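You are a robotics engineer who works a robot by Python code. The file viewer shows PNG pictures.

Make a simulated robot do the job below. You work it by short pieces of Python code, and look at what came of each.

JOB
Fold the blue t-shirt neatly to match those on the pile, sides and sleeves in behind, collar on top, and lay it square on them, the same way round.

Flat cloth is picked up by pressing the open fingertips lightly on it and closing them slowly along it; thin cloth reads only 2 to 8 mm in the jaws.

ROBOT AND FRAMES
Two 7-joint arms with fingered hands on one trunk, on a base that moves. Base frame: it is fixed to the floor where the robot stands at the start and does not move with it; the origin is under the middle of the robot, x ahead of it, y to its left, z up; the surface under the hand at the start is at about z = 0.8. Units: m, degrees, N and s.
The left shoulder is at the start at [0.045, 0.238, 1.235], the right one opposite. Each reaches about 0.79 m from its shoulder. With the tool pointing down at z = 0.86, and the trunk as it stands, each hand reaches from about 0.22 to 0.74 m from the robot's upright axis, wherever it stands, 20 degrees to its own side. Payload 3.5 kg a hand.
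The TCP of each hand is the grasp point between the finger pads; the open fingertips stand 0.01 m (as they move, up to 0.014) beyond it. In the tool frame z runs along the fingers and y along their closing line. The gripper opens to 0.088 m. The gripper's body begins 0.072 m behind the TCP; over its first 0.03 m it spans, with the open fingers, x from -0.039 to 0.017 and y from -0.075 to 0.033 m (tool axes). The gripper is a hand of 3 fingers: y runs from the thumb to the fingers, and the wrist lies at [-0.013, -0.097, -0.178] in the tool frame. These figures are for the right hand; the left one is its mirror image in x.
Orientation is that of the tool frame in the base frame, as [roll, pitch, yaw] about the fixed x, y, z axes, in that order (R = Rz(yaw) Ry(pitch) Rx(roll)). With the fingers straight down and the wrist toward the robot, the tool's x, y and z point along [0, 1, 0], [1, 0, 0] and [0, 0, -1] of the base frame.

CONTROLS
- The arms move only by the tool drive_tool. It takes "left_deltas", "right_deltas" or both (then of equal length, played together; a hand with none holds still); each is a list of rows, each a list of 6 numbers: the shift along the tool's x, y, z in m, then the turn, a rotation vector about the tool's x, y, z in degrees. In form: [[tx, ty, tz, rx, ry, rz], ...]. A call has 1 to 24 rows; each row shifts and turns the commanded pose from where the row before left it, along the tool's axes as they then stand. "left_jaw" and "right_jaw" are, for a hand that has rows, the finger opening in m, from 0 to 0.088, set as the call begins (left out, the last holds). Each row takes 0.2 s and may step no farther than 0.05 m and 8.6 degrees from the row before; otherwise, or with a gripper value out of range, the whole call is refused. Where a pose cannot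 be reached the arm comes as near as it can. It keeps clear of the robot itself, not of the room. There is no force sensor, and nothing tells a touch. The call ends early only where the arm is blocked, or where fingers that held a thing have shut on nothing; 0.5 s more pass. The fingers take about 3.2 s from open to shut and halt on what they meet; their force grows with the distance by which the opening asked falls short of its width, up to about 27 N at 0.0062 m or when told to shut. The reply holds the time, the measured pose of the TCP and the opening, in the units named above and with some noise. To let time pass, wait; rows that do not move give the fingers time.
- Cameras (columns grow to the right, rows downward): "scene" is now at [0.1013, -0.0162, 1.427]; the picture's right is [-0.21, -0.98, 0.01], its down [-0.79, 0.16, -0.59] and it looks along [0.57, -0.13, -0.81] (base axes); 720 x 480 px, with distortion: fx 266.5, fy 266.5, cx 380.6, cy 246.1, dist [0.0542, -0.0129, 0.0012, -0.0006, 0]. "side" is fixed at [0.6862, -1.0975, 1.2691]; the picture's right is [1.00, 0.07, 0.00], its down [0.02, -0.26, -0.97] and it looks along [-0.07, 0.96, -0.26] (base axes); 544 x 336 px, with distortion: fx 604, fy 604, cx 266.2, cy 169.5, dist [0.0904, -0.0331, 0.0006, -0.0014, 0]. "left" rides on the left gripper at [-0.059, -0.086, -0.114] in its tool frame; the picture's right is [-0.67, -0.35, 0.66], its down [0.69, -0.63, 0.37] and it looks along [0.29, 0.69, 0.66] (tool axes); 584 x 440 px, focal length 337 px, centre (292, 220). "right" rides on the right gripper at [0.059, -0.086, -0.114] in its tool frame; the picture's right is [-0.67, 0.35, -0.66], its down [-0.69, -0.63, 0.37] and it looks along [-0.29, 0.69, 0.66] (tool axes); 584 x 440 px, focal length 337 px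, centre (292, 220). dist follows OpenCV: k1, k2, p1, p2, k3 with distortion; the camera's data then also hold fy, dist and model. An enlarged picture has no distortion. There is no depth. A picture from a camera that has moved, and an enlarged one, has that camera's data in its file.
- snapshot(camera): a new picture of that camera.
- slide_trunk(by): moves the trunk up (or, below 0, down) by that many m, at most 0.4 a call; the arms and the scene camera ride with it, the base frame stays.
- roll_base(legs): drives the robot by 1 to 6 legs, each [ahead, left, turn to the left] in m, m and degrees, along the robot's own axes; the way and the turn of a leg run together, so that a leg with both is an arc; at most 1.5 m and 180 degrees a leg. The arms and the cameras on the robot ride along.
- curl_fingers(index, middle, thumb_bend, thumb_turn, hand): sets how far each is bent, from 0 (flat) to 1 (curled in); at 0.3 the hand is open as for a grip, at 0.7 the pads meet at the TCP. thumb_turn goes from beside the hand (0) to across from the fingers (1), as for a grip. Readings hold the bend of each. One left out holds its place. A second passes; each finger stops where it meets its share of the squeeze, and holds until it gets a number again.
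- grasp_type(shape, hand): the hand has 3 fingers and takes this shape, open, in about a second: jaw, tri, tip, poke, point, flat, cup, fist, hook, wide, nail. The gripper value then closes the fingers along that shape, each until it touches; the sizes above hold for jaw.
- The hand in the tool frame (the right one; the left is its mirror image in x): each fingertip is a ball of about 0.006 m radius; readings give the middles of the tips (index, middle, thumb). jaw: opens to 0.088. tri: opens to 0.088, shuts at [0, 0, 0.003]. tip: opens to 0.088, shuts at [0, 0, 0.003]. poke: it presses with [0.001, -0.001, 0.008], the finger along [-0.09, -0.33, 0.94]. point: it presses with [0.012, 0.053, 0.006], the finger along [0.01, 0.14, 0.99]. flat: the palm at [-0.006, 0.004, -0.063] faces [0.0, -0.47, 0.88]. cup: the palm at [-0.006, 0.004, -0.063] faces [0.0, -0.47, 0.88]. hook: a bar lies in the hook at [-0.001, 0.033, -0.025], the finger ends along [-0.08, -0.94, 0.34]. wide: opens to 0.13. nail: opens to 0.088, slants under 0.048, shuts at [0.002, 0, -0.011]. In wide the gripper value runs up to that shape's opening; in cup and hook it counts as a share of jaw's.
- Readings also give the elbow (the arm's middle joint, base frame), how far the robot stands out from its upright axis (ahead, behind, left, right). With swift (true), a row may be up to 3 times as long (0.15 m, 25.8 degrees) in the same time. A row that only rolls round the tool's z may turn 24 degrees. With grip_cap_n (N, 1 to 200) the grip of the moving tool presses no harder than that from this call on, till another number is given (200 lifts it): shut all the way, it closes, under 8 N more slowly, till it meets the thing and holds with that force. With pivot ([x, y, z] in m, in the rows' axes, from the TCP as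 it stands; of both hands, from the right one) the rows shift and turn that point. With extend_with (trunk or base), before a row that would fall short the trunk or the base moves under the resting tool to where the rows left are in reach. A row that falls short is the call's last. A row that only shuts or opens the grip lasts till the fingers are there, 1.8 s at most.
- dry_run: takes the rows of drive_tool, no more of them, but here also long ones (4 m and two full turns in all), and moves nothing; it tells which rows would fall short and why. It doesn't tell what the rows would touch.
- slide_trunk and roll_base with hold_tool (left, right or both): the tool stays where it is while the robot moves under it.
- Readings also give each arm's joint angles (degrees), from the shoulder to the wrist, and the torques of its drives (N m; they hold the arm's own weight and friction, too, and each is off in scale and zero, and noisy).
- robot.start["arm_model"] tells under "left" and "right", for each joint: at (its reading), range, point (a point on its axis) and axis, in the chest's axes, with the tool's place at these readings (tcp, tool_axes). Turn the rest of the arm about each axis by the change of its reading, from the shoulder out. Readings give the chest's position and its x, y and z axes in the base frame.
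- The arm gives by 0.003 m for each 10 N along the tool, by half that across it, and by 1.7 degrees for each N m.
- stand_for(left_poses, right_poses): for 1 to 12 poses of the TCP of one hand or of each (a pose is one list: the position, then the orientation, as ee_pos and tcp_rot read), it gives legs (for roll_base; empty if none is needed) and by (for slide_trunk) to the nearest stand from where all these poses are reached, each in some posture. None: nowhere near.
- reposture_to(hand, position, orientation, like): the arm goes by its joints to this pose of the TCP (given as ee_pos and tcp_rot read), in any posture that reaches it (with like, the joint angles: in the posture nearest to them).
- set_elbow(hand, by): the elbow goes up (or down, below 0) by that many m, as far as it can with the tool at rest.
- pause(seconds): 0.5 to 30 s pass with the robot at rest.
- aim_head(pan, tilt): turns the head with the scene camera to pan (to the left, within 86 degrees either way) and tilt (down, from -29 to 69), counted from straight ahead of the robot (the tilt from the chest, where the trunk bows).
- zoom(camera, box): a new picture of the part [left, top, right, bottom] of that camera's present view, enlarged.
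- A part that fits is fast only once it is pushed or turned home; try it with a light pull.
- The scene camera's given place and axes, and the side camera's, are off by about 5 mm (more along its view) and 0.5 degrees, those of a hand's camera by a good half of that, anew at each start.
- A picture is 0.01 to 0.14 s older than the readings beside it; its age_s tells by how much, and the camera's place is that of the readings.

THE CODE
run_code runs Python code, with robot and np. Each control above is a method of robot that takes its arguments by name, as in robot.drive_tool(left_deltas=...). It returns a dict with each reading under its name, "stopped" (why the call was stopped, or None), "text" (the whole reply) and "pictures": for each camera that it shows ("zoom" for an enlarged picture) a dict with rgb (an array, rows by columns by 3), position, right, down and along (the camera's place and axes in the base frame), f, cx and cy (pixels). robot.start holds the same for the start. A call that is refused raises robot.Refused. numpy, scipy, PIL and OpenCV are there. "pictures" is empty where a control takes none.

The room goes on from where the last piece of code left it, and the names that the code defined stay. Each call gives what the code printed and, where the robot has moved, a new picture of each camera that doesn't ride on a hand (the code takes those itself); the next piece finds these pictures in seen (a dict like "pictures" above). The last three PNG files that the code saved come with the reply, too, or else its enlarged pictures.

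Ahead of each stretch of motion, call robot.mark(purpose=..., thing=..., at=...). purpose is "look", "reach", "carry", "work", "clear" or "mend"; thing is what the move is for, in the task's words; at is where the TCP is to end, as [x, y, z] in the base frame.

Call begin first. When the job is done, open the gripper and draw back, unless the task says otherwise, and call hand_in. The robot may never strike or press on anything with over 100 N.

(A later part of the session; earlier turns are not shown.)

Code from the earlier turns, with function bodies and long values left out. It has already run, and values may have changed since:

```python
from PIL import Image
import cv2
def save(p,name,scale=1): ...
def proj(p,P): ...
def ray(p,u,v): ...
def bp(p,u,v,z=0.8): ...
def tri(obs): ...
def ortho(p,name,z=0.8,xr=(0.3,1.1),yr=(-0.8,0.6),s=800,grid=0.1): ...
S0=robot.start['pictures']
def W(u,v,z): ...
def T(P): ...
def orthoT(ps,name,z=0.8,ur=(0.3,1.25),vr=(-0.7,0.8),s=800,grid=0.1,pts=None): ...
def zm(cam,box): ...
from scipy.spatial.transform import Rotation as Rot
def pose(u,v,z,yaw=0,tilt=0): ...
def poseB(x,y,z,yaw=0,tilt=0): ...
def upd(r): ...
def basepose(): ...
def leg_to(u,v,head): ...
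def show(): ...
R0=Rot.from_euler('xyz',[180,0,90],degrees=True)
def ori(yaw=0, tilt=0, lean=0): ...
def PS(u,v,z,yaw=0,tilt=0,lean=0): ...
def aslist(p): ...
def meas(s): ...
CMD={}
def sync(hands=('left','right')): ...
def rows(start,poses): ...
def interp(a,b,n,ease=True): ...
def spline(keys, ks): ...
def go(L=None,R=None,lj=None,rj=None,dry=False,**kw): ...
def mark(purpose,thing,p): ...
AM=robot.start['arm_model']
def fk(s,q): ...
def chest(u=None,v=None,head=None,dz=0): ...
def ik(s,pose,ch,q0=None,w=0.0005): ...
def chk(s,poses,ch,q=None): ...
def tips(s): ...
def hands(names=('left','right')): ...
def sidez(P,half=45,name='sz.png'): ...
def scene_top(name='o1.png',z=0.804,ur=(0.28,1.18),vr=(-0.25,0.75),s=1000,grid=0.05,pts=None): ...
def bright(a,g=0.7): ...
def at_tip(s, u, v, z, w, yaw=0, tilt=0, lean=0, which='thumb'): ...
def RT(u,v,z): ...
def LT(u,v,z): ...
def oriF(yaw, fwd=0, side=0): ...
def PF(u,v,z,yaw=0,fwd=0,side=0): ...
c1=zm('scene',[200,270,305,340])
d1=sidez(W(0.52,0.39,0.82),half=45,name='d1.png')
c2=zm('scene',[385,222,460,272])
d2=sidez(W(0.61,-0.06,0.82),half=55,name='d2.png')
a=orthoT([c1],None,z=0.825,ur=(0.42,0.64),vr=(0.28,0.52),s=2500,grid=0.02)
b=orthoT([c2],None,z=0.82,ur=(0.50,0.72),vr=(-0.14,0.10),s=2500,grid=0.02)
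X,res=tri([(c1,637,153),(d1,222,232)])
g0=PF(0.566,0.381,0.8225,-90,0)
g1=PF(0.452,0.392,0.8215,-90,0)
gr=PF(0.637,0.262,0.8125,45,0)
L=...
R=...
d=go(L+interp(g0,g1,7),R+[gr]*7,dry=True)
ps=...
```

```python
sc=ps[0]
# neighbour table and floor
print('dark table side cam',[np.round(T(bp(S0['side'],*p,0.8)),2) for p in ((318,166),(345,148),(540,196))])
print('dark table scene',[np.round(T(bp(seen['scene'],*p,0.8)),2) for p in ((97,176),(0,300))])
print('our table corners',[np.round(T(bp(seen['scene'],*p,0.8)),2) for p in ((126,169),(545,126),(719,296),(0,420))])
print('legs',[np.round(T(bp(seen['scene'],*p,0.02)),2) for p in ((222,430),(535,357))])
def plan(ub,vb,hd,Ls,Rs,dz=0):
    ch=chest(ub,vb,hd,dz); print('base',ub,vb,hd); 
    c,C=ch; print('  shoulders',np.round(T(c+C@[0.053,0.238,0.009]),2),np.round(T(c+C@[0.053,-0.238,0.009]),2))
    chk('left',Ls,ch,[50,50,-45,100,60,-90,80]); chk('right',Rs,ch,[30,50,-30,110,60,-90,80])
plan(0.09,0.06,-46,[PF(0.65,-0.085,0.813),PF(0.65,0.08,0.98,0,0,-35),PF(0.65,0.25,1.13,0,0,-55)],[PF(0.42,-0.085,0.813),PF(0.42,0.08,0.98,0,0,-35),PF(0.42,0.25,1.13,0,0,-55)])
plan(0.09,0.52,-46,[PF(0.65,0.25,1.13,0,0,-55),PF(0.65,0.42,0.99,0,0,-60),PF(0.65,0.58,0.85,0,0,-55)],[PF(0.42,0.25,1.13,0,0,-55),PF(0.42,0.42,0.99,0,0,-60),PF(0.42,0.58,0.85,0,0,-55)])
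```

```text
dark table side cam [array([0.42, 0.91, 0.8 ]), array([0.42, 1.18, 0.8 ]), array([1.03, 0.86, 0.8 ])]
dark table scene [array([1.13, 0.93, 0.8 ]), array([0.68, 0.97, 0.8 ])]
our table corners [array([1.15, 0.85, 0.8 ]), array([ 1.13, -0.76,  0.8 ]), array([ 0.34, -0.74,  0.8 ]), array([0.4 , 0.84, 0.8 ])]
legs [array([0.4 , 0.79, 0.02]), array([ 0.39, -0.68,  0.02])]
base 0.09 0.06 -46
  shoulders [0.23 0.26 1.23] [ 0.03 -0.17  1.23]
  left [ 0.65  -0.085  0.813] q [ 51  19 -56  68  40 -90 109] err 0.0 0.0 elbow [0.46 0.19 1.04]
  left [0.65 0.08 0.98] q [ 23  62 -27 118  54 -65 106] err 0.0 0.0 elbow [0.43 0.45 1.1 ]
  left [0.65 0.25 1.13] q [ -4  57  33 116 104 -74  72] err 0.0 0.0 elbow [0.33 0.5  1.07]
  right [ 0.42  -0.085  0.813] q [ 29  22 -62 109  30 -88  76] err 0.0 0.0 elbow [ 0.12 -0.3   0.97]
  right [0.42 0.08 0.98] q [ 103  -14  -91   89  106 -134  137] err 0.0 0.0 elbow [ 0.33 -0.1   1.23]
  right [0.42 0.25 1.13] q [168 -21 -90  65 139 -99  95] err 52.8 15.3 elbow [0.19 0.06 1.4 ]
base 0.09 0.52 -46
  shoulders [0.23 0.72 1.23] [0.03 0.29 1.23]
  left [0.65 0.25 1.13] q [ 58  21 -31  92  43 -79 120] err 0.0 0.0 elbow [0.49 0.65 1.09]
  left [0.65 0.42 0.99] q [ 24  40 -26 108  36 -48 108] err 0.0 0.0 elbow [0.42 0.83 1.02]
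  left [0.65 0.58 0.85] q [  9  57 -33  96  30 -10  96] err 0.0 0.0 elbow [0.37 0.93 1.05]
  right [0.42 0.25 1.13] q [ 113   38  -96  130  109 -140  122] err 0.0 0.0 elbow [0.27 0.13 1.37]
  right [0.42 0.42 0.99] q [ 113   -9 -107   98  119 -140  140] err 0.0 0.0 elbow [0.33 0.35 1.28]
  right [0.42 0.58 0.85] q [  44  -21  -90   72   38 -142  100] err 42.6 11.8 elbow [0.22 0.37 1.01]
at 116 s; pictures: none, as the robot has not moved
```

```python
AX={s:np.array(AM[s]['axis'])/np.linalg.norm(AM[s]['axis'],axis=1)[:,None] for s in ('left','right')}
PT={s:np.array(AM[s]['point']) for s in ('left','right')}
def rod(a,t):
    K=np.array([[0,-a[2],a[1]],[a[2],0,-a[0]],[-a[1],a[0],0]]); return np.eye(3)+np.sin(t)*K+(1-np.cos(t))*K@K
def fkJ(s,q):
    R=np.eye(3); t=np.zeros(3); P=[];A=[]; dq=np.radians(q-np.array(AM[s]['at']))
    for i in range(7):
        p=PT[s][i]; P.append(R@p+t); A.append(R@AX[s][i]); Ri=rod(AX[s][i],dq[i]); t=R@(p-Ri@p)+t; R=R@Ri
    x=R@np.array(AM[s]['tcp'])+t; P=np.array(P);A=np.array(A)
    return x,R@np.array(AM[s]['tool_axes']).T,np.vstack([np.cross(A,x-P).T,A.T]),P
RG=np.array(AM['left']['range'])
def ikf(s,pose,ch,q,mg=10,it=40):
    c,C=ch; pt=C.T@(pose[0]-c); Rt=C.T@pose[1].as_matrix(); lo=RG[:,0]+mg; hi=RG[:,1]-mg; lo=lo.copy(); lo[3]=30; hi=hi.copy(); hi[3]=136
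    q=np.clip(np.array(q,float),lo,hi)
    for k in range(it):
        x,R,J,P=fkJ(s,q); e=np.r_[pt-x,0.2*cv2.Rodrigues(Rt@R.T)[0].ravel()]
        if np.linalg.norm(e)<5e-4: break
        J=J.copy(); J[3:]*=0.2; free=np.ones(7,bool)
        for _ in range(3):
            Jf=J*free; d=np.degrees(Jf.T@np.linalg.solve(Jf@Jf.T+2e-4*np.eye(6),e))
            b=((q<=lo+1e-6)&(d<0))|((q>=hi-1e-6)&(d>0))
            if not b.any(): break
            free&=~b
        d*=min(1,20/max(np.abs(d).max(),1e-9)); q=np.clip(q+d,lo,hi)
    return q,np.linalg.norm(e),T(C@P[3]+c)
def chestM(u,v,hd,dz=0):
    k=-dz/0.2; pit=np.radians(3.6+14.9*k); Rz=Rot.from_euler('z',hd,degrees=True).as_matrix()
    return W(u,v,0)+Rz@np.array([-0.007+0.078*k,0,1.229-0.213*k]),Rz@Rot.from_euler('y',pit).as_matrix()
def seq(s,poses,ch,q=None,verbose=False):
    q=np.array([35,50,-40,105,55,-80,70.]) if q is None else q; worst=0
    for p in poses:
        q,e,el=ikf(s,p,ch,q); worst=max(worst,e)
        if verbose: print('  ',s,np.round(T(p[0]),2),np.round(q).astype(int),round(e*1000,1),'elbow',np.round(el,2))
    return worst
def halfpath(u,x0,a,c,sd=55):
    return [PF(u,x0,0.813),PF(u,x0+a/2,0.92,0,0,-20),PF(u,x0+a,1.01,0,0,-40),PF(u,x0+a+c/2,0.94,0,0,-sd),PF(u,x0+a+c,0.85,0,0,-sd)]
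res=[]
for asg in ('Lfar','Rfar'):
  for dz in (0,-0.1,-0.2):
    for hd in ((-21,-36,-51,-66) if asg=='Lfar' else (-21,-6,9,24)):
      for x0 in np.arange(-0.45,0.16,0.05):
        ch=chestM(0.09,0,hd,dz)
        uL,uR=(0.645,0.425) if asg=='Lfar' else (0.425,0.645)
        e=max(seq('left',halfpath(uL,x0,0.14,0.14),ch),seq('right',halfpath(uR,x0,0.14,0.14),ch))
        res.append((round(e*1000,1),asg,dz,hd,round(x0,2)))
res.sort(); print(res[:25])
```

```text
[(np.float64(7.0), 'Rfar', -0.1, 24, np.float64(-0.0)), (np.float64(13.8), 'Lfar', -0.2, -51, np.float64(-0.4)), (np.float64(13.8), 'Lfar', -0.2, -51, np.float64(-0.35)), (np.float64(14.0), 'Lfar', -0.1, -51, np.float64(-0.35)), (np.float64(14.3), 'Lfar', -0.1, -66, np.float64(-0.45)), (np.float64(16.1), 'Lfar', -0.1, -66, np.float64(-0.4)), (np.float64(16.4), 'Rfar', -0.2, 9, np.float64(-0.05)), (np.float64(20.6), 'Rfar', -0.1, 9, np.float64(-0.05)), (np.float64(20.9), 'Rfar', -0.1, -6, np.float64(-0.15)), (np.float64(21.5), 'Lfar', -0.2, -51, np.float64(-0.3)), (np.float64(24.0), 'Rfar', -0.2, 24, np.float64(0.05)), (np.float64(25.2), 'Lfar', -0.2, -51, np.float64(-0.45)), (np.float64(25.3), 'Lfar', -0.2, -66, np.float64(-0.45)), (np.float64(28.4), 'Lfar', -0.2, -66, np.float64(-0.4)), (np.float64(28.5), 'Lfar', -0.2, -66, np.float64(-0.35)), (np.float64(28.8), 'Lfar', -0.1, -51, np.float64(-0.4)), (np.float64(31.7), 'Rfar', -0.1, 9, np.float64(-0.1)), (np.float64(31.8), 'Rfar', -0.2, 24, np.float64(0.1)), (np.float64(33.2), 'Rfar', -0.1, -6, np.float64(-0.1)), (np.float64(38.2), 'Lfar', 0, -66, np.float64(-0.4)), (np.float64(38.5), 'Rfar', -0.1, 24, np.float64(0.05)), (np.float64(42.7), 'Lfar', -0.1, -36, np.float64(-0.35)), (np.float64(42.8), 'Rfar', -0.1, 24, np.float64(-0.05)), (np.float64(44.2), 'Rfar', -0.2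, 9, np.float64(-0.0)), (np.float64(45.5), 'Lfar', -0.1, -51, np.float64(-0.3))]
at 116 s; pictures: none, as the robot has not moved
```

```python
xs=np.round(np.arange(-0.5,0.51,0.05),2)
def feas(s,pose,ch):
    for q0 in ([35,50,-40,105,55,-80,70.],[70,20,-70,100,100,-130,110.],[10,60,-20,110,90,-50,0.]):
        q,e,el=ikf(s,pose,ch,np.array(q0),mg=6,it=30)
        if e<1e-3: return True
    return False
import time; t0=time.time()
for asg,hds in (('Lfar',(-36,-51,-66)),('Rfar',(-6,9,24))):
  for ub,dz in ((0.09,0),(0.09,-0.1),(0.0,-0.1)):
    for hd in hds:
        ch=chestM(ub,0,hd,dz); uL,uR=(0.645,0.425) if asg=='Lfar' else (0.425,0.645); out=[]
        for z,sd in ((0.813,0),(1.0,-30),(0.85,-50)):
            ok=[x for x in xs if feas('left',PF(uL,x,z,0,0,sd),ch) and feas('right',PF(uR,x,z,0,0,sd),ch)]
            out.append((float(min(ok)),float(max(ok)),len(ok)) if ok else None)
        print(asg,ub,dz,hd,out)
print(time.time()-t0)
```

```text
Lfar 0.09 0 -36 [(-0.15, 0.1, 6), (-0.3, 0.05, 8), (-0.25, -0.05, 5)]
Lfar 0.09 0 -51 [(-0.25, 0.05, 7), (-0.4, -0.0, 9), (-0.35, -0.1, 6)]
Lfar 0.09 0 -66 [(-0.3, -0.0, 7), (-0.45, -0.05, 9), (-0.45, -0.15, 7)]
Lfar 0.09 -0.1 -36 [(-0.15, 0.15, 7), (-0.15, 0.1, 6), (-0.35, -0.0, 8)]
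Lfar 0.09 -0.1 -51 [(-0.35, 0.1, 10), (-0.45, 0.05, 11), (-0.45, -0.05, 9)]
Lfar 0.09 -0.1 -66 [(-0.4, -0.0, 9), (-0.5, -0.15, 8), (-0.5, -0.15, 8)]
Lfar 0.0 -0.1 -36 [(-0.2, 0.15, 8), (-0.3, 0.1, 9), (-0.3, -0.0, 7)]
Lfar 0.0 -0.1 -51 [(-0.25, 0.05, 7), (-0.4, 0.05, 10), (-0.4, -0.1, 7)]
Lfar 0.0 -0.1 -66 [(-0.35, -0.0, 8), (-0.45, -0.05, 9), (-0.45, -0.15, 7)]
Rfar 0.09 0 -6 [(-0.1, 0.15, 6), (-0.25, 0.15, 9), (-0.25, -0.0, 6)]
Rfar 0.09 0 9 [(-0.05, 0.25, 7), (-0.2, 0.2, 9), (-0.2, 0.1, 7)]
Rfar 0.09 0 24 [(-0.0, 0.3, 7), (-0.15, 0.3, 10), (-0.15, 0.15, 7)]
Rfar 0.09 -0.1 -6 [(-0.15, 0.15, 7), (-0.3, -0.05, 6), (-0.25, 0.1, 8)]
Rfar 0.09 -0.1 9 [(-0.1, 0.35, 10), (-0.25, 0.25, 11), (-0.2, 0.2, 9)]
Rfar 0.09 -0.1 24 [(-0.0, 0.4, 9), (-0.1, 0.35, 9), (-0.15, 0.25, 9)]
Rfar 0.0 -0.1 -6 [(-0.15, 0.2, 8), (-0.3, 0.1, 9), (-0.25, 0.05, 7)]
Rfar 0.0 -0.1 9 [(-0.05, 0.25, 7), (-0.2, 0.2, 9), (-0.2, 0.15, 8)]
Rfar 0.0 -0.1 24 [(-0.0, 0.35, 8), (-0.15, 0.3, 10), (-0.1, 0.2, 7)]
21.152456045150757
at 116 s; pictures: none, as the robot has not moved
```

```python
PA=np.radians(5.8); aP=np.array([-np.sin(PA),np.cos(PA)]); bP=np.array([np.cos(PA),np.sin(PA)]); FP=np.array([0.80,-0.143])
def lay(sgn,s,z,lean,fwd,half=0.11):
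    p=FP+sgn*half*bP-s*aP
    R=Rot.from_euler('z',-21+5.8,degrees=True)*Rot.from_euler('y',-fwd,degrees=True)*Rot.from_euler('x',-lean,degrees=True)*R0
    return (W(p[0],p[1],z),R)
vbs=np.round(np.arange(-0.7,0.41,0.05),2)
for asg,hds in (('Lfar',(-21,-36,-51)),('Rfar',(-21,-6,9))):
  for dz in (-0.1,-0.2):
    for hd in hds:
        ub=0.125 if hd==-21 else (0.11 if abs(hd+21)<20 else 0.10); sL=1 if asg=='Lfar' else -1; out=[]
        for s,z,ln in ((0.34,1.19,60),(0.17,1.03,60),(0,0.87,60)):
            ok=[vb for vb in vbs if any(feas('left',lay(sL,s,z,ln,f),chestM(ub,vb,hd,dz)) for f in (0,)) and any(feas('right',lay(-sL,s,z,ln,f),chestM(ub,vb,hd,dz)) for f in (0,))]
            out.append((float(min(ok)),float(max(ok)),len(ok)) if ok else None)
        print(asg,dz,hd,out)
```

```text
Lfar -0.1 -21 [None, None, None]
Lfar -0.1 -36 [None, (-0.25, -0.2, 2), (-0.1, -0.1, 1)]
Lfar -0.1 -51 [None, (-0.15, -0.05, 3), (0.05, 0.05, 1)]
Lfar -0.2 -21 [None, (-0.4, -0.25, 4), (-0.25, -0.05, 5)]
Lfar -0.2 -36 [None, (-0.3, -0.1, 5), (-0.15, 0.1, 6)]
Lfar -0.2 -51 [None, (-0.2, 0.0, 5), (0.0, 0.2, 5)]
Rfar -0.1 -21 [None, None, None]
Rfar -0.1 -6 [None, (-0.1, -0.1, 1), None]
Rfar -0.1 9 [None, (-0.25, -0.2, 2), None]
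Rfar -0.2 -21 [None, (-0.05, 0.05, 3), (0.05, 0.2, 4)]
Rfar -0.2 -6 [None, (-0.2, -0.05, 4), (-0.05, 0.1, 4)]
Rfar -0.2 9 [None, (-0.3, -0.15, 4), (-0.2, 0.0, 5)]
at 116 s; pictures: none, as the robot has not moved
```

```python
for asg,hds in (('Lfar',(-36,-51,-60)),('Rfar',(-6,9,18))):
  for dz in (-0.2,):
    for hd in hds:
        ub=0.11 if abs(hd+21)<20 else 0.10; sL=1 if asg=='Lfar' else -1; out=[]
        for s,z,lns in ((0.34,1.15,(0,25)),(0.17,1.02,(25,45)),(0,0.87,(55,))):
            ok=[vb for vb in vbs[4:] if any(feas('left',lay(sL,s,z,ln,f),chestM(ub,vb,hd,dz)) for f in (0,25) for ln in lns) and any(feas('right',lay(-sL,s,z,ln,f),chestM(ub,vb,hd,dz)) for f in (0,25) for ln in lns)]
            out.append((float(min(ok)),float(max(ok)),len(ok)) if ok else None)
        print(asg,dz,hd,out)
```

```text
Lfar -0.2 -36 [(-0.5, -0.4, 3), (-0.45, -0.05, 9), (-0.15, 0.1, 6)]
Lfar -0.2 -51 [(-0.5, -0.25, 6), (-0.35, 0.05, 9), (-0.05, 0.2, 6)]
Lfar -0.2 -60 [(-0.4, -0.2, 5), (-0.3, 0.1, 9), (0.0, 0.25, 6)]
Rfar -0.2 -6 [(-0.5, -0.3, 5), (-0.35, -0.05, 7), (-0.15, 0.1, 6)]
Rfar -0.2 9 [(-0.5, -0.45, 2), (-0.45, -0.15, 7), (-0.25, 0.0, 6)]
Rfar -0.2 18 [(-0.5, -0.5, 1), (-0.5, -0.2, 7), (-0.3, -0.05, 6)]
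at 116 s; pictures: none, as the robot has not moved
```

```python
g0=PF(0.600,0.005,0.8185,10,0); g1=PF(0.590,-0.105,0.8175,10,0)
R=spline([CMD['right'],PF(0.635,0.255,0.845,44,0),PF(0.612,0.07,0.85,18,0),PF(0.601,0.02,0.828,10,0),g0],[0,3,9,12,14])+interp(g0,g1,10)
L=spline([CMD['left'],PF(0.455,0.395,0.86,-86,0),PF(0.56,0.30,0.91,-20,0)],[0,3,16]); L=L+[L[-1]]*8
d=go(L,R,dry=True)
if 'every row is in reach' in d['text']:
    mark('mend','blue t-shirt, far hem corner',g1)
    r=go(L,R,lj=0.036,rj=0.034); show()
    mark('reach','blue t-shirt, hem',PF(0.425,-0.085,0.813))
    R=spline([g1,PF(0.58,-0.112,0.85,10,0),PF(0.43,-0.085,0.875,0,0)],[0,3,10])
    r=go(None,R)
    ps=scene_top(ur=(0.28,0.85))
    sidez(W(0.55,0.10,0.84),half=150)
```

```text
left_deltas 24 max step [0.019 7.895]
right_deltas 24 max step [0.041 5.64 ]
every row is in reach
left fingertips at the last pose, as now bent (base frame): [[0.652, 0.055, 0.905], [0.661, 0.065, 0.906], [0.602, 0.106, 0.906]]
right fingertips at the last pose, as now bent (base frame): [[0.539, -0.308, 0.813], [0.536, -0.323, 0.813], [0.486, -0.303, 0.813]]
STOPPED stopped in row 4 (right hand): the held thing left the tool; the commanded pose is now the measured one
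left err mm [-106.2   97.2  -50. ] deg 65.5 w 0.0353
right err mm [ 42.2 357.8  27.1] deg 33.6 w 0.0335
t 117.2 base uv [0.106 0.178] -21.2 chest [0.1   0.181 1.228] [ 0.06  -0.022  0.998] trunk [-0.304, 0.151]
left uvz [0.4538 0.3972 0.86  ] rot [179.9, 0.1, -16.5] w 0.0353 elbow [0.229 0.666 1.074]
   q [17.8, 59.8, -33.7, 113.1, 104.6, -71.6, -32.0] tau [5.99, 6.9, 4.43, 3.28, 0.27, 0.37, -0.03] tips [[-0.0052, 0.0238, 0.0026], [0.0091, 0.0244, 0.0033], [-0.0005, -0.0241, 0.0029]]
right uvz [0.6322 0.2528 0.8446] rot [180.0, -0.1, 112.6] w 0.0335 elbow [ 0.399 -0.054  1.058]
   q [56.2, 11.9, -58.1, 67.4, 55.6, -60.0, 34.6] tau [16.2, 0.65, 6.19, 1.4, 0.14, 0.28, 0.12] tips [[0.0043, 0.0238, 0.0036], [-0.0087, 0.0236, 0.003], [0.0002, -0.0237, 0.0025]]
right err mm [ 57.5 265.8  27.5] deg 33.8 w 0.0338
at 120 s; pictures: scene, side, o1.png, sz.png
```

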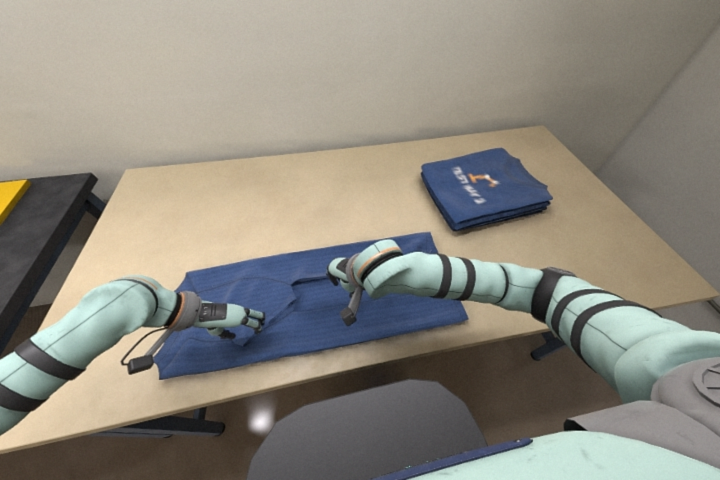

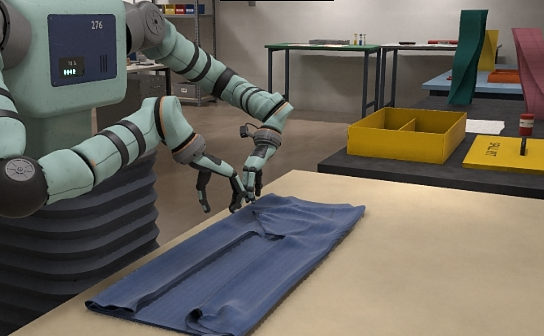

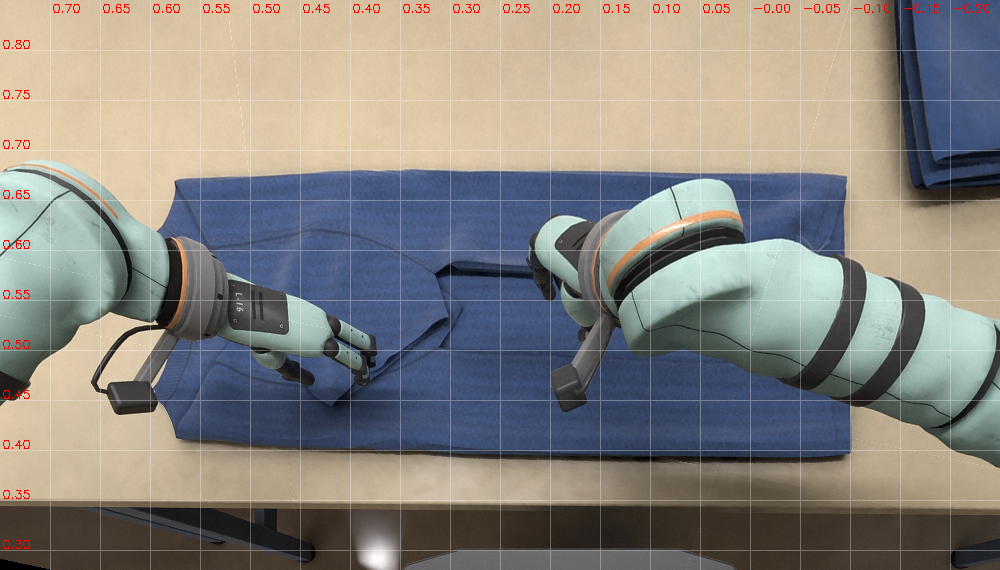

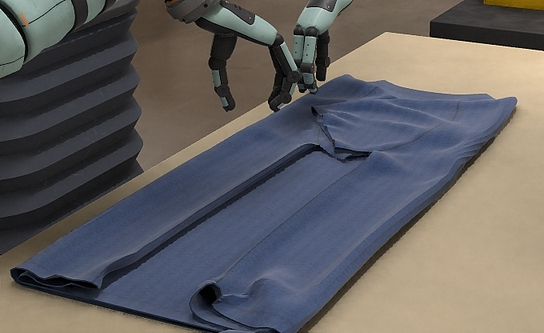

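```python
_go=go
def go(*a,**k):
    r=_go(*a,**k)
    if not k.get('dry') and r.get('stopped'):
        sync(); raise RuntimeError('stopped: '+str(r['stopped']))
    return r
sync()
g0=PF(0.599,0.005,0.8185,10,0); g1=PF(0.589,-0.105,0.8175,10,0)
R=spline([CMD['right'],PF(0.585,0.06,0.855,16,0),PF(0.599,0.02,0.828,10,0),g0],[0,7,10,12])+interp(g0,g1,10)
L=interp(CMD['left'],PF(0.56,0.30,0.91,-20,0),14); L=L+[L[-1]]*8
mark('mend','blue t-shirt, far hem corner',g1)
r=go(L,R)
mark('reach','blue t-shirt, hem',PF(0.425,-0.085,0.813))
R=spline([g1,PF(0.58,-0.112,0.85,10,0),PF(0.43,-0.085,0.875,0,0)],[0,3,10])
r=go(None,R); show()
ps=scene_top(ur=(0.28,0.85))
sidez(W(0.55,0.10,0.84),half=150)
```

```text
left err mm [ 0.4 -0.2 -0.7] deg 0.2 w 0.035
right err mm [-1.6 -1.3  0.6] deg 0.22 w 0.0341
right err mm [-0.4  0.   0.7] deg 0.42 w 0.0341
t 127.6 base uv [0.106 0.178] -21.2 chest [0.1   0.179 1.228] [ 0.06  -0.024  0.998] trunk [-0.304, 0.151]
left uvz [0.5607 0.3005 0.9087] rot [180.0, 0.0, 48.8] w 0.035 elbow [0.302 0.565 1.012]
   q [30.0, 35.5, -36.1, 116.0, 54.4, -94.2, 62.9] tau [8.07, 2.8, 3.42, 4.21, -0.18, 0.14, 0.01] tips [[-0.0052, 0.0238, 0.0026], [0.0089, 0.0247, 0.0044], [0.0004, -0.0247, 0.0028]]
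right uvz [ 0.4296 -0.085   0.8757] rot [-179.6, -0.1, 68.9] w 0.0341 elbow [ 0.175 -0.333  1.101]
   q [6.5, 68.7, -39.5, 138.9, 37.9, -81.3, 92.3] tau [6.38, 10.75, 5.65, 1.46, -0.13, 0.08, 0.13] tips [[0.0049, 0.023, 0.003], [-0.0087, 0.0236, 0.003], [0.0002, -0.0237, 0.0025]]
at 128 s; pictures: scene, side, o1.png, sz.png
```

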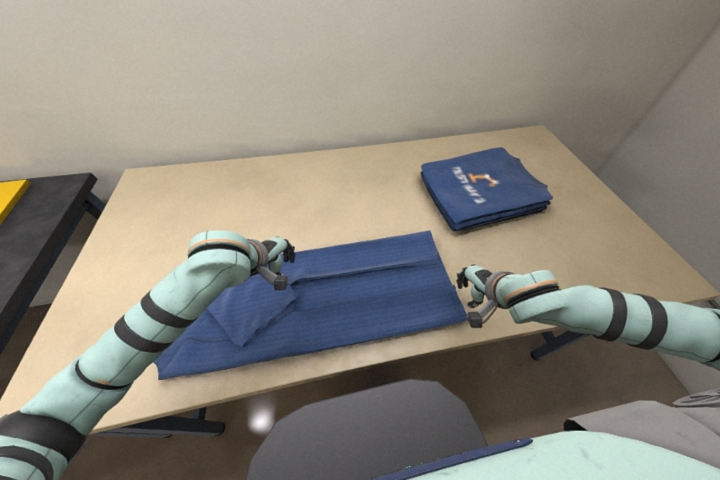

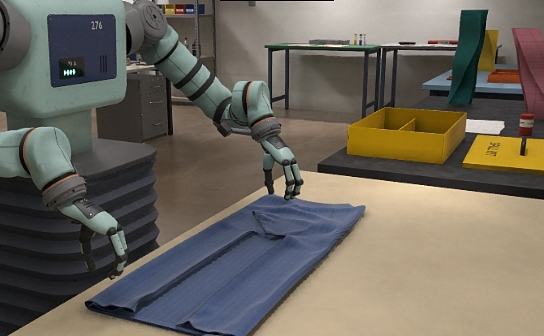

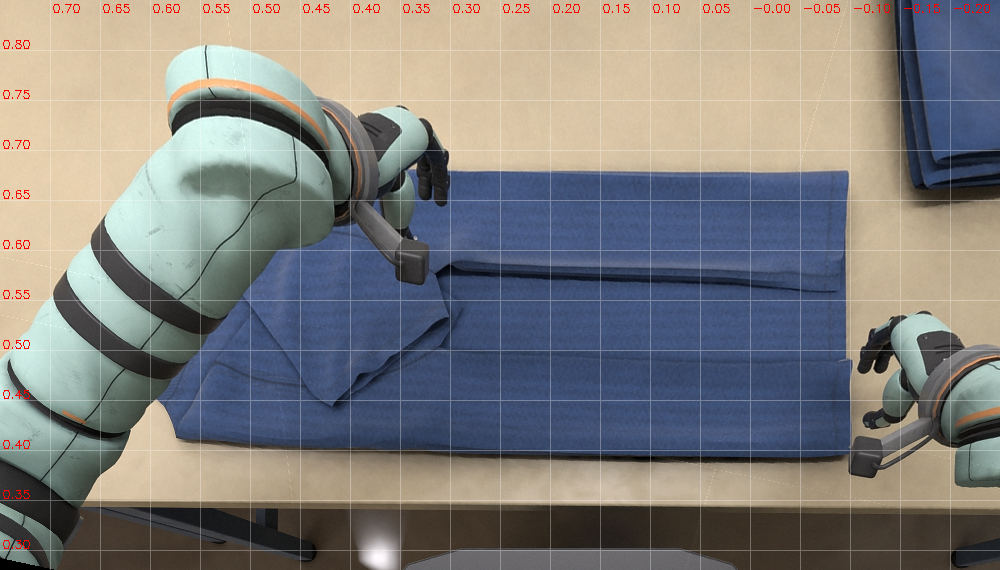

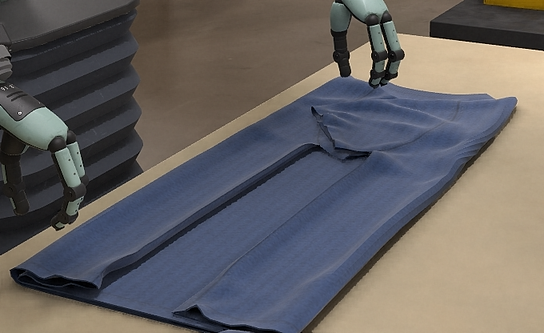

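```python
mark('reach','blue t-shirt, hem',PF(0.64,-0.08,0.813))
lg=leg_to(0.04,0.065,-51); print(lg)
r=upd(robot.roll_base(legs=[lg],hold_tool='both')); show(); sync()
gl=PF(0.640,-0.080,0.84,0,0); gr=PF(0.427,-0.078,0.84,0,0)
L=spline([CMD['left'],PF(0.635,-0.02,0.875,-3,0),gl],[0,10,14]); R=interp(CMD['right'],gr,14)
d=go(L,R,dry=True)
if 'every row is in reach' in d['text']:
    r=go(L,R,lj=0.04,rj=0.04); show()
    hl,hr=hands()
    a=orthoT([hl],None,z=0.812,ur=(0.54,0.74),vr=(-0.16,0.04),s=2500,grid=0.02,pts=[T(t)[:2] for t in tips('left')])
    b=orthoT([hr],None,z=0.812,ur=(0.34,0.54),vr=(-0.16,0.04),s=2500,grid=0.02,pts=[T(t)[:2] for t in tips('right')])
    n=min(len(a),len(b)); Image.fromarray(bright(np.hstack([a[:n],b[:n]]))).save('o1.png')
```

```text
[-0.03467210985931571, -0.127987811907228, -29.8]
t 132.4 base uv [0.044 0.065] -50.9 chest [0.036 0.072 1.228] [ 0.042 -0.048  0.998] trunk [-0.304, 0.151]
left uvz [0.5611 0.3008 0.9086] rot [179.9, -0.1, 49.0] w 0.035 elbow [0.265 0.539 1.136]
   q [-27.0, 68.8, 10.8, 122.2, 60.0, -59.9, 53.3] tau [0.85, 7.82, 4.76, 2.85, -0.23, 0.2, 0.01] tips [[-0.0052, 0.0238, 0.0026], [0.0089, 0.0247, 0.0044], [0.0004, -0.0247, 0.0028]]
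right uvz [ 0.4305 -0.0849  0.8756] rot [-179.6, 0.0, 69.0] w 0.0341 elbow [ 0.126 -0.294  1.015]
   q [44.6, 16.2, -59.9, 101.7, 44.9, -92.2, 75.2] tau [11.97, 0.35, 6.2, 2.11, -0.19, 0.07, 0.18] tips [[0.0049, 0.023, 0.003], [-0.0087, 0.0236, 0.003], [0.0002, -0.0237, 0.0025]]
left_deltas 14 max step [0.045 2.314]
right_deltas 14 max step [0.003 0.036]
every row is in reach
left fingertips at the last pose, as now bent (base frame): [[0.587, -0.318, 0.838], [0.593, -0.305, 0.837], [0.544, -0.296, 0.838]]
right fingertips at the last pose, as now bent (base frame): [[0.392, -0.23, 0.837], [0.387, -0.243, 0.837], [0.347, -0.218, 0.838]]
left err mm [-0.9 -0.7  1. ] deg 0.22 w 0.0384
right err mm [-1.3 -0.9  0. ] deg 0.14 w 0.0387
t 136.4 base uv [0.044 0.065] -50.9 chest [0.036 0.07  1.228] [ 0.041 -0.05   0.998] trunk [-0.304, 0.151]
left uvz [ 0.6391 -0.0807  0.841 ] rot [-180.0, 0.1, 68.8] w 0.0384 elbow [0.41  0.19  1.024]
   q [43.9, 18.9, -35.2, 71.2, 32.4, -95.0, 97.3] tau [12.53, 0.99, 2.78, 4.57, -0.33, -0.01, 0.0] tips [[-0.0052, 0.0258, 0.0035], [0.0093, 0.0251, 0.0042], [-0.0001, -0.0268, 0.0036]]
right uvz [ 0.4257 -0.0789  0.84  ] rot [-180.0, -0.1, 68.9] w 0.0387 elbow [ 0.116 -0.286  1.003]
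   q [41.9, 15.3, -63.0, 98.1, 38.4, -86.0, 74.3] tau [12.12, -0.67, 5.99, 1.83, -0.13, 0.14, 0.14] tips [[0.0063, 0.0256, 0.0028], [-0.0088, 0.0255, 0.0035], [0.0003, -0.026, 0.0021]]
at 136 s; pictures: scene, side, hands.png, o1.png
```

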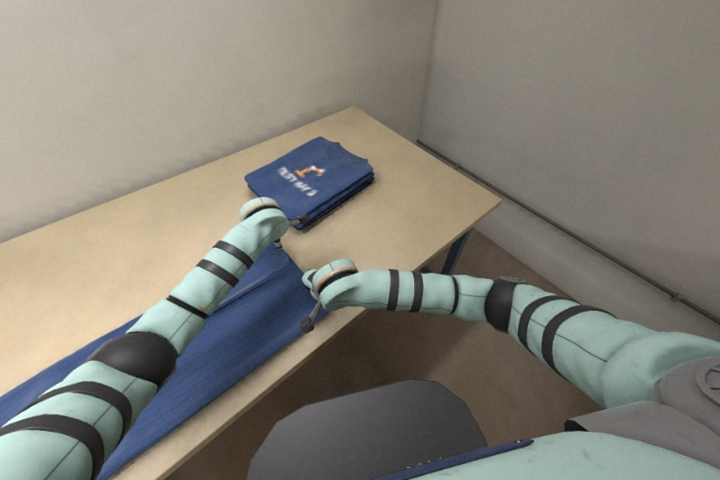

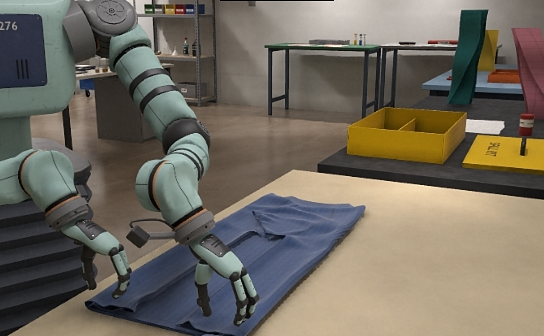

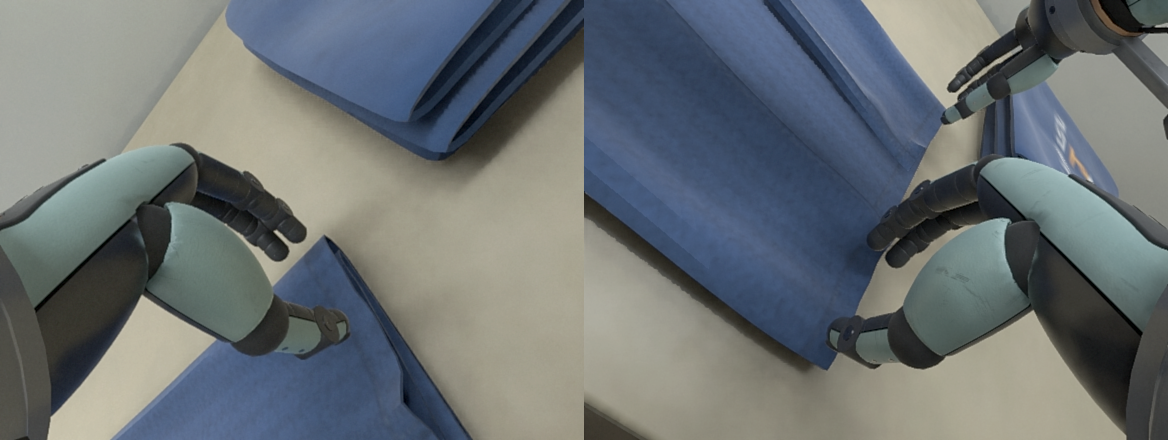

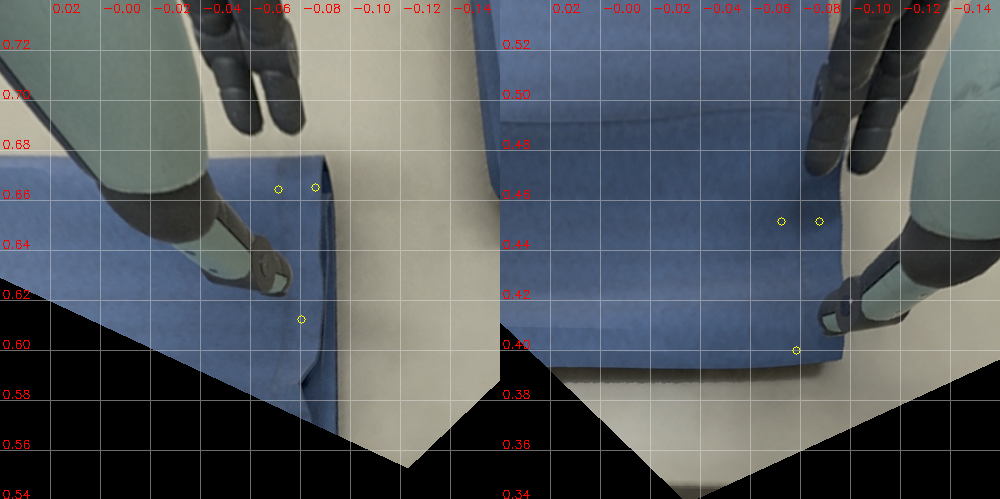

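```python
gl=PF(0.642,-0.075,0.8110,0,0); gr=PF(0.430,-0.077,0.8113,0,0)
r=go(interp(CMD['left'],gl,5),interp(CMD['right'],gr,5)); show()
r=go([gl]*6,[gr]*6,lj=0.0,rj=0.0,grip_cap_n=14); show()
hl,hr=hands()
sidez(W(0.53,-0.06,0.83),half=110)
```

```text
left err mm [-1.7 -1.1  2.7] deg 0.22 w 0.0387
right err mm [-1.4 -1.8  2. ] deg 0.33 w 0.0391
t 137.9 base uv [0.044 0.065] -50.9 chest [0.035 0.07  1.228] [ 0.04  -0.049  0.998] trunk [-0.304, 0.151]
left uvz [ 0.6403 -0.0761  0.8137] rot [-180.0, 0.1, 68.8] w 0.0387 elbow [0.407 0.19  1.021]
   q [43.3, 18.6, -37.1, 66.7, 29.6, -88.7, 96.4] tau [10.64, 1.01, 2.04, 3.07, -0.11, -0.05, -0.12] tips [[-0.0052, 0.0258, 0.0035], [0.0093, 0.0251, 0.0042], [-0.0002, -0.0266, 0.0037]]
right uvz [ 0.4286 -0.0788  0.8133] rot [179.7, -0.1, 68.9] w 0.0391 elbow [ 0.114 -0.281  0.999]
   q [41.0, 14.5, -64.8, 93.2, 34.4, -79.8, 72.6] tau [10.13, 0.41, 3.84, 0.9, 0.24, 0.08, 0.11] tips [[0.0063, 0.0256, 0.0028], [-0.0088, 0.0255, 0.0035], [0.0, -0.0276, 0.0026]]
left err mm [-1.6 -0.8  2.7] deg 0.22 w 0.0
right err mm [-1.1 -1.5  2.5] deg 0.25 w 0.0
t 141.2 base uv [0.044 0.065] -50.9 chest [0.035 0.07  1.228] [ 0.04  -0.049  0.998] trunk [-0.304, 0.151]
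left uvz [ 0.6404 -0.0758  0.8137] rot [-180.0, 0.1, 68.8] w 0.0 elbow [0.407 0.19  1.02 ]
   q [43.3, 18.6, -37.1, 66.7, 29.6, -88.7, 96.3] tau [10.54, 1.47, 1.86, 3.27, -0.17, 0.09, -0.07] tips [[-0.0059, -0.0002, 0.0033], [0.0068, -0.0006, 0.0028], [0.0008, -0.0152, 0.0014]]
right uvz [ 0.4289 -0.0785  0.8138] rot [179.8, -0.1, 68.9] w 0.0 elbow [ 0.114 -0.281  0.999]
   q [41.2, 14.4, -64.7, 93.1, 34.7, -79.9, 72.6] tau [9.61, 0.96, 3.62, 0.7, 0.23, -0.09, 0.11] tips [[0.006, 0.0032, 0.0043], [-0.0089, 0.0063, 0.0029], [-0.0004, -0.0099, 0.0028]]
at 141 s; pictures: scene, side, hands.png, sz.png
```

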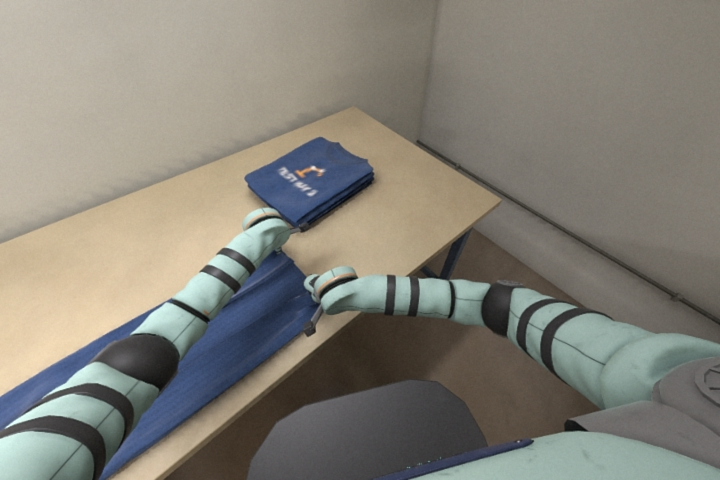

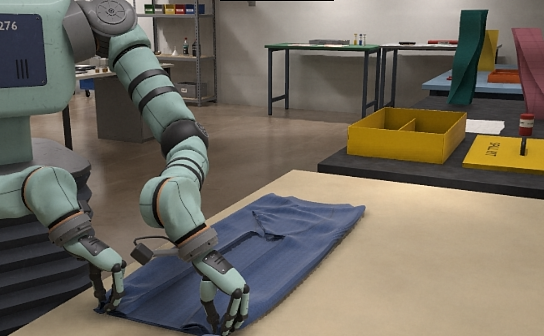

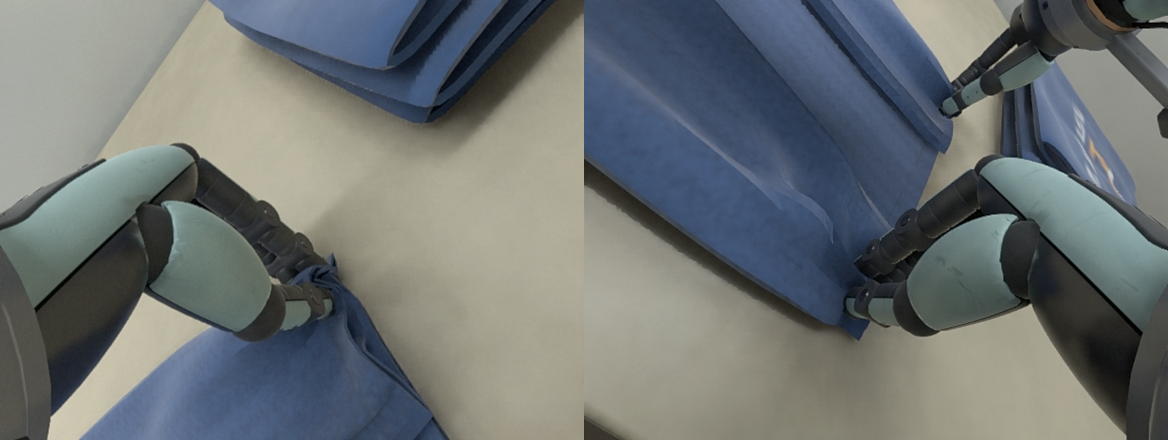

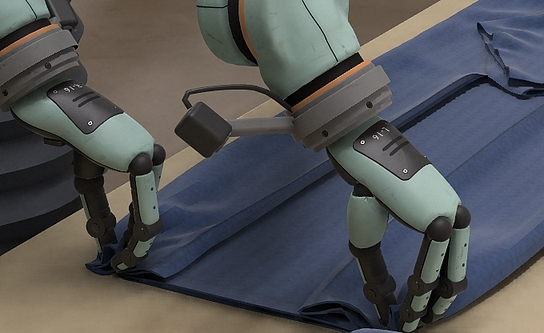

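```python
L=spline([CMD['left'],PF(0.642,-0.070,0.85,0,0,-4),PF(0.642,-0.04,0.94,0,0,-14),PF(0.642,-0.005,1.01,0,0,-22)],[0,3,8,13])
R=spline([CMD['right'],PF(0.430,-0.072,0.85,0,0,-4),PF(0.430,-0.042,0.94,0,0,-14),PF(0.430,-0.007,1.01,0,0,-22)],[0,3,8,13])
d=go(L,R,dry=True)
if 'every row is in reach' in d['text']:
    mark('work','blue t-shirt, hem',PF(0.642,0.61,0.85))
    r=go(L,R); show()
    hl,hr=hands()
```

```text
left_deltas 13 max step [0.02  2.156]
right_deltas 13 max step [0.02  2.156]
every row is in reach
left fingertips at the last pose, as now bent (base frame): [[0.593, -0.242, 1.01], [0.597, -0.23, 1.005], [0.582, -0.23, 1.009]]
right fingertips at the last pose, as now bent (base frame): [[0.401, -0.159, 1.004], [0.399, -0.172, 1.01], [0.387, -0.159, 1.007]]
left err mm [-1.2 -0.6  0.4] deg 0.14 w 0.0
right err mm [-0.7 -0.5 -0.1] deg 0.43 w 0.0
t 144.5 base uv [0.044 0.065] -50.9 chest [0.036 0.071 1.229] [ 0.042 -0.049  0.998] trunk [-0.304, 0.151]
left uvz [ 0.6408 -0.0056  1.0104] rot [179.9, 21.9, 69.0] w 0.0 elbow [0.423 0.294 1.033]
   q [34.6, 35.1, -13.6, 107.9, 57.4, -107.5, 100.9] tau [10.87, 3.71, 3.4, 3.45, -0.22, 0.22, -0.04] tips [[-0.0059, -0.0002, 0.0033], [0.0068, -0.0006, 0.0028], [0.0001, -0.0133, 0.0021]]
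right uvz [ 0.4293 -0.0075  1.0099] rot [179.9, 22.4, 69.1] w 0.0 elbow [ 0.216 -0.19   1.069]
   q [61.1, -6.1, -59.1, 99.2, 68.3, -149.4, 102.7] tau [11.87, -1.86, 6.5, 1.36, -0.34, -0.08, 0.11] tips [[0.006, 0.0032, 0.0043], [-0.0089, 0.0063, 0.0029], [-0.0014, -0.0096, 0.0037]]
at 145 s; pictures: scene, side, hands.png
```

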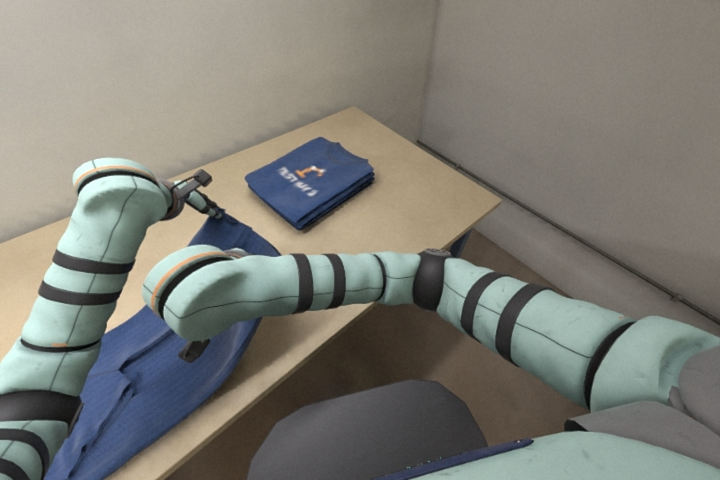

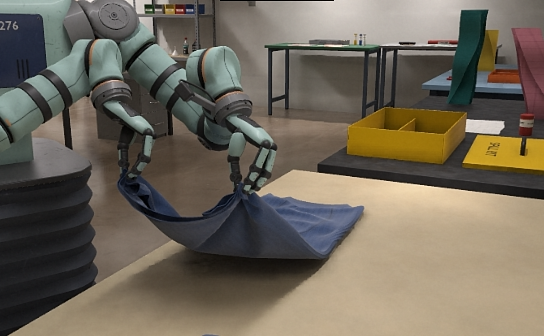

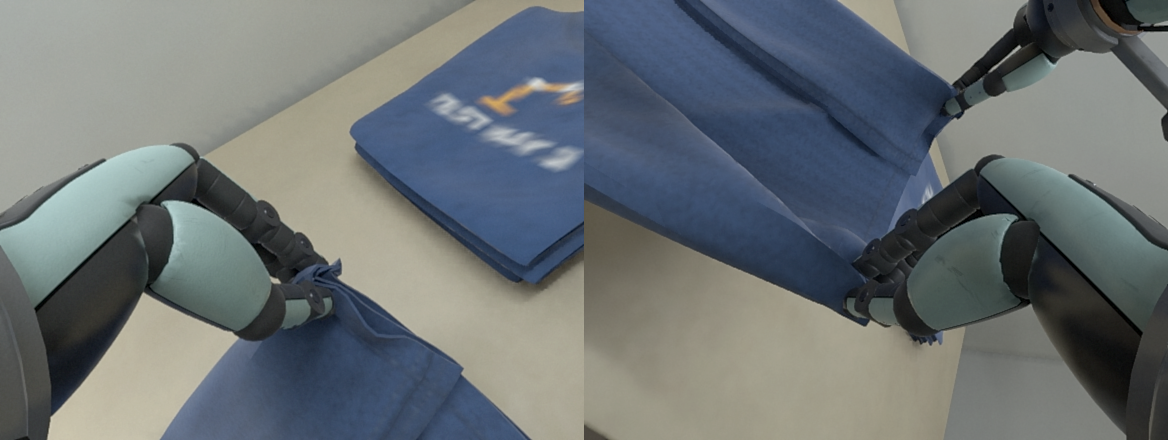

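```python
gl=PF(0.659,-0.006,1.015,0,0,-28); gr=PF(0.413,-0.006,1.015,0,0,-26)
r=go(interp(CMD['left'],gl,4),interp(CMD['right'],gr,4))
sidez(W(0.53,0.05,0.92),half=150,name='sz2.png')
p,h=basepose(); ub,vb=T(p)[:2]
lg=leg_to(ub,vb+0.43,h); print(lg)
r=upd(robot.roll_base(legs=[lg])); show(); sync()
hl,hr=hands()
sidez(W(0.53,0.35,0.9),half=120)
```

```text
left err mm [-1.1 -1.6  0.6] deg 0.1 w 0.0
right err mm [-1.6 -1.1 -0.6] deg 0.15 w 0.0
[-0.21434972809414707, 0.37276560204230924, 0.0]
t 153.3 base uv [0.051 0.499] -50.4 chest [0.039 0.506 1.229] [ 0.042 -0.048  0.998] trunk [-0.304, 0.15]
left uvz [0.6605 0.4303 1.0159] rot [-179.9, 28.1, 69.2] w 0.0 elbow [0.423 0.735 1.032]
   q [33.7, 35.6, -10.8, 105.4, 56.6, -98.4, 96.7] tau [10.81, 4.15, 2.97, 3.7, -0.32, 0.23, -0.04] tips [[-0.0059, -0.0002, 0.0033], [0.0068, -0.0006, 0.0028], [0.0001, -0.0133, 0.0021]]
right uvz [0.414  0.4293 1.0146] rot [-179.9, 26.2, 69.3] w 0.0 elbow [0.225 0.242 1.079]
   q [63.8, -5.5, -62.7, 101.8, 82.5, -163.3, 117.7] tau [11.52, -1.52, 6.92, 1.15, -0.34, -0.13, 0.12] tips [[0.006, 0.0032, 0.0043], [-0.0089, 0.0063, 0.0029], [-0.0014, -0.0096, 0.0037]]
at 154 s; pictures: scene, side, sz2.png, hands.png, sz.png
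```

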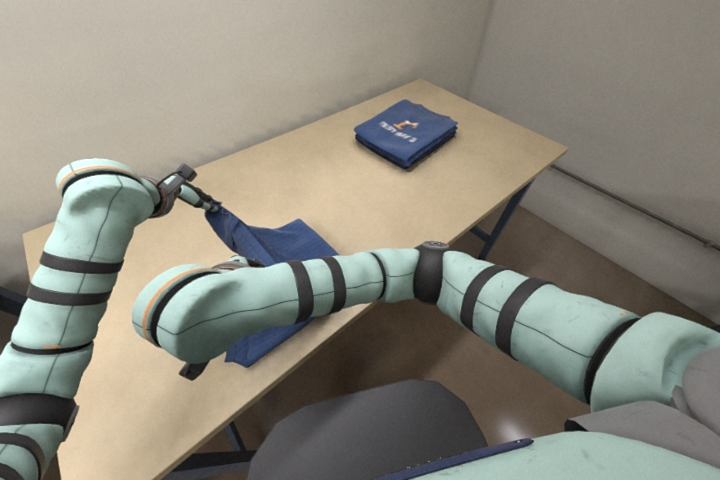

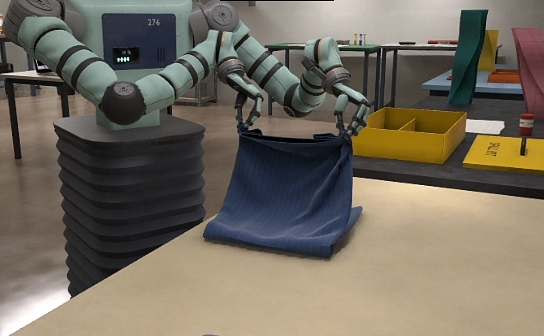

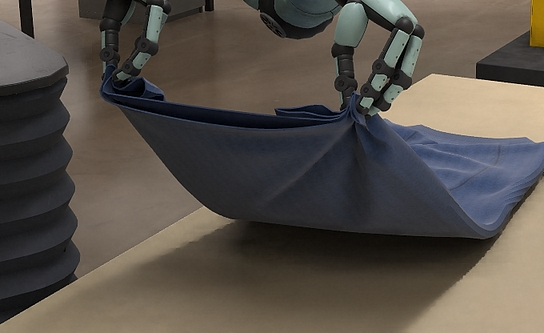

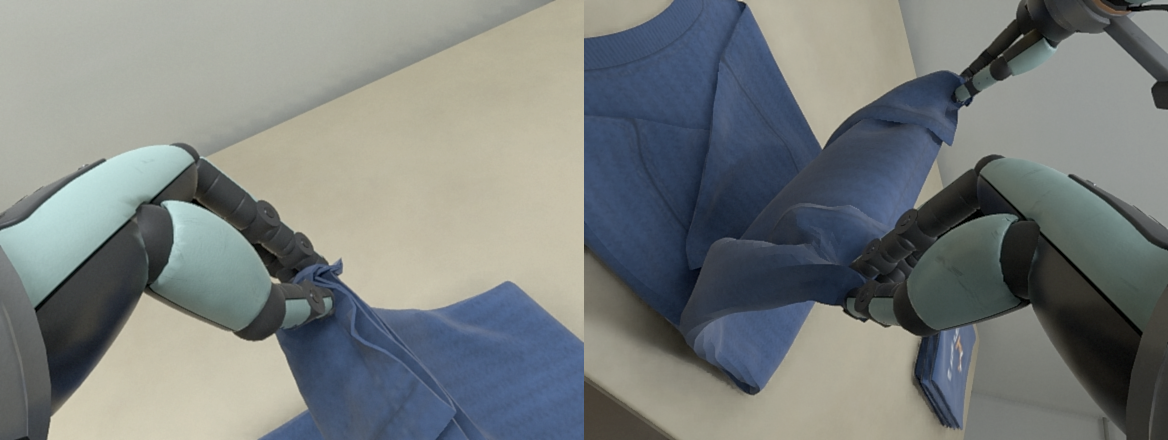

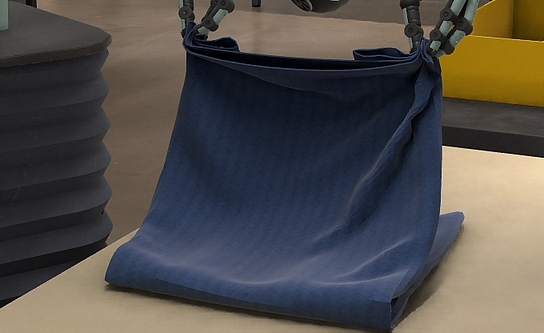

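```python
sz=zm('side',[190,190,390,300]); 
mark('work','blue t-shirt, hem',PF(0.659,0.59,0.85))
lg=leg_to(0.02,0.73,-51); print(lg)
r=upd(robot.roll_base(legs=[lg],hold_tool='both')); show(); sync()
ps=scene_top(ur=(0.30,0.80),vr=(0.12,0.72),s=1400,z=0.81)
hl,hr=hands()
Image.fromarray(bright(orthoT([hr],None,z=0.807,ur=(0.30,0.80),vr=(0.12,0.72),s=1400,grid=0.05))).save('o2.png')
```

```text
[-0.14166297866806563, 0.1857063998355438, -0.6000000000000014]
t 162.4 base uv [0.015 0.73 ] -51.2 chest [0.01  0.736 1.229] [ 0.041 -0.05   0.998] trunk [-0.304, 0.15]
left uvz [0.6605 0.4285 1.0156] rot [179.9, 28.2, 68.8] w 0.0 elbow [0.412 0.766 1.116]
   q [66.1, 12.2, -24.9, 54.1, 36.5, -77.3, 95.1] tau [14.88, 2.72, 2.15, 4.84, -0.29, 0.19, -0.02] tips [[-0.0059, -0.0002, 0.0033], [0.0068, -0.0006, 0.0028], [0.0001, -0.0133, 0.0021]]
right uvz [0.4138 0.4279 1.0149] rot [-179.9, 26.1, 69.2] w 0.0 elbow [0.119 0.299 1.106]
   q [60.2, 30.4, -52.8, 110.7, 64.1, -119.0, 72.3] tau [14.73, 3.77, 7.89, 0.83, -0.27, -0.09, 0.17] tips [[0.006, 0.0032, 0.0043], [-0.0089, 0.0063, 0.0029], [-0.0014, -0.0096, 0.0037]]
at 163 s; pictures: scene, side, o1.png, hands.png, o2.png
```

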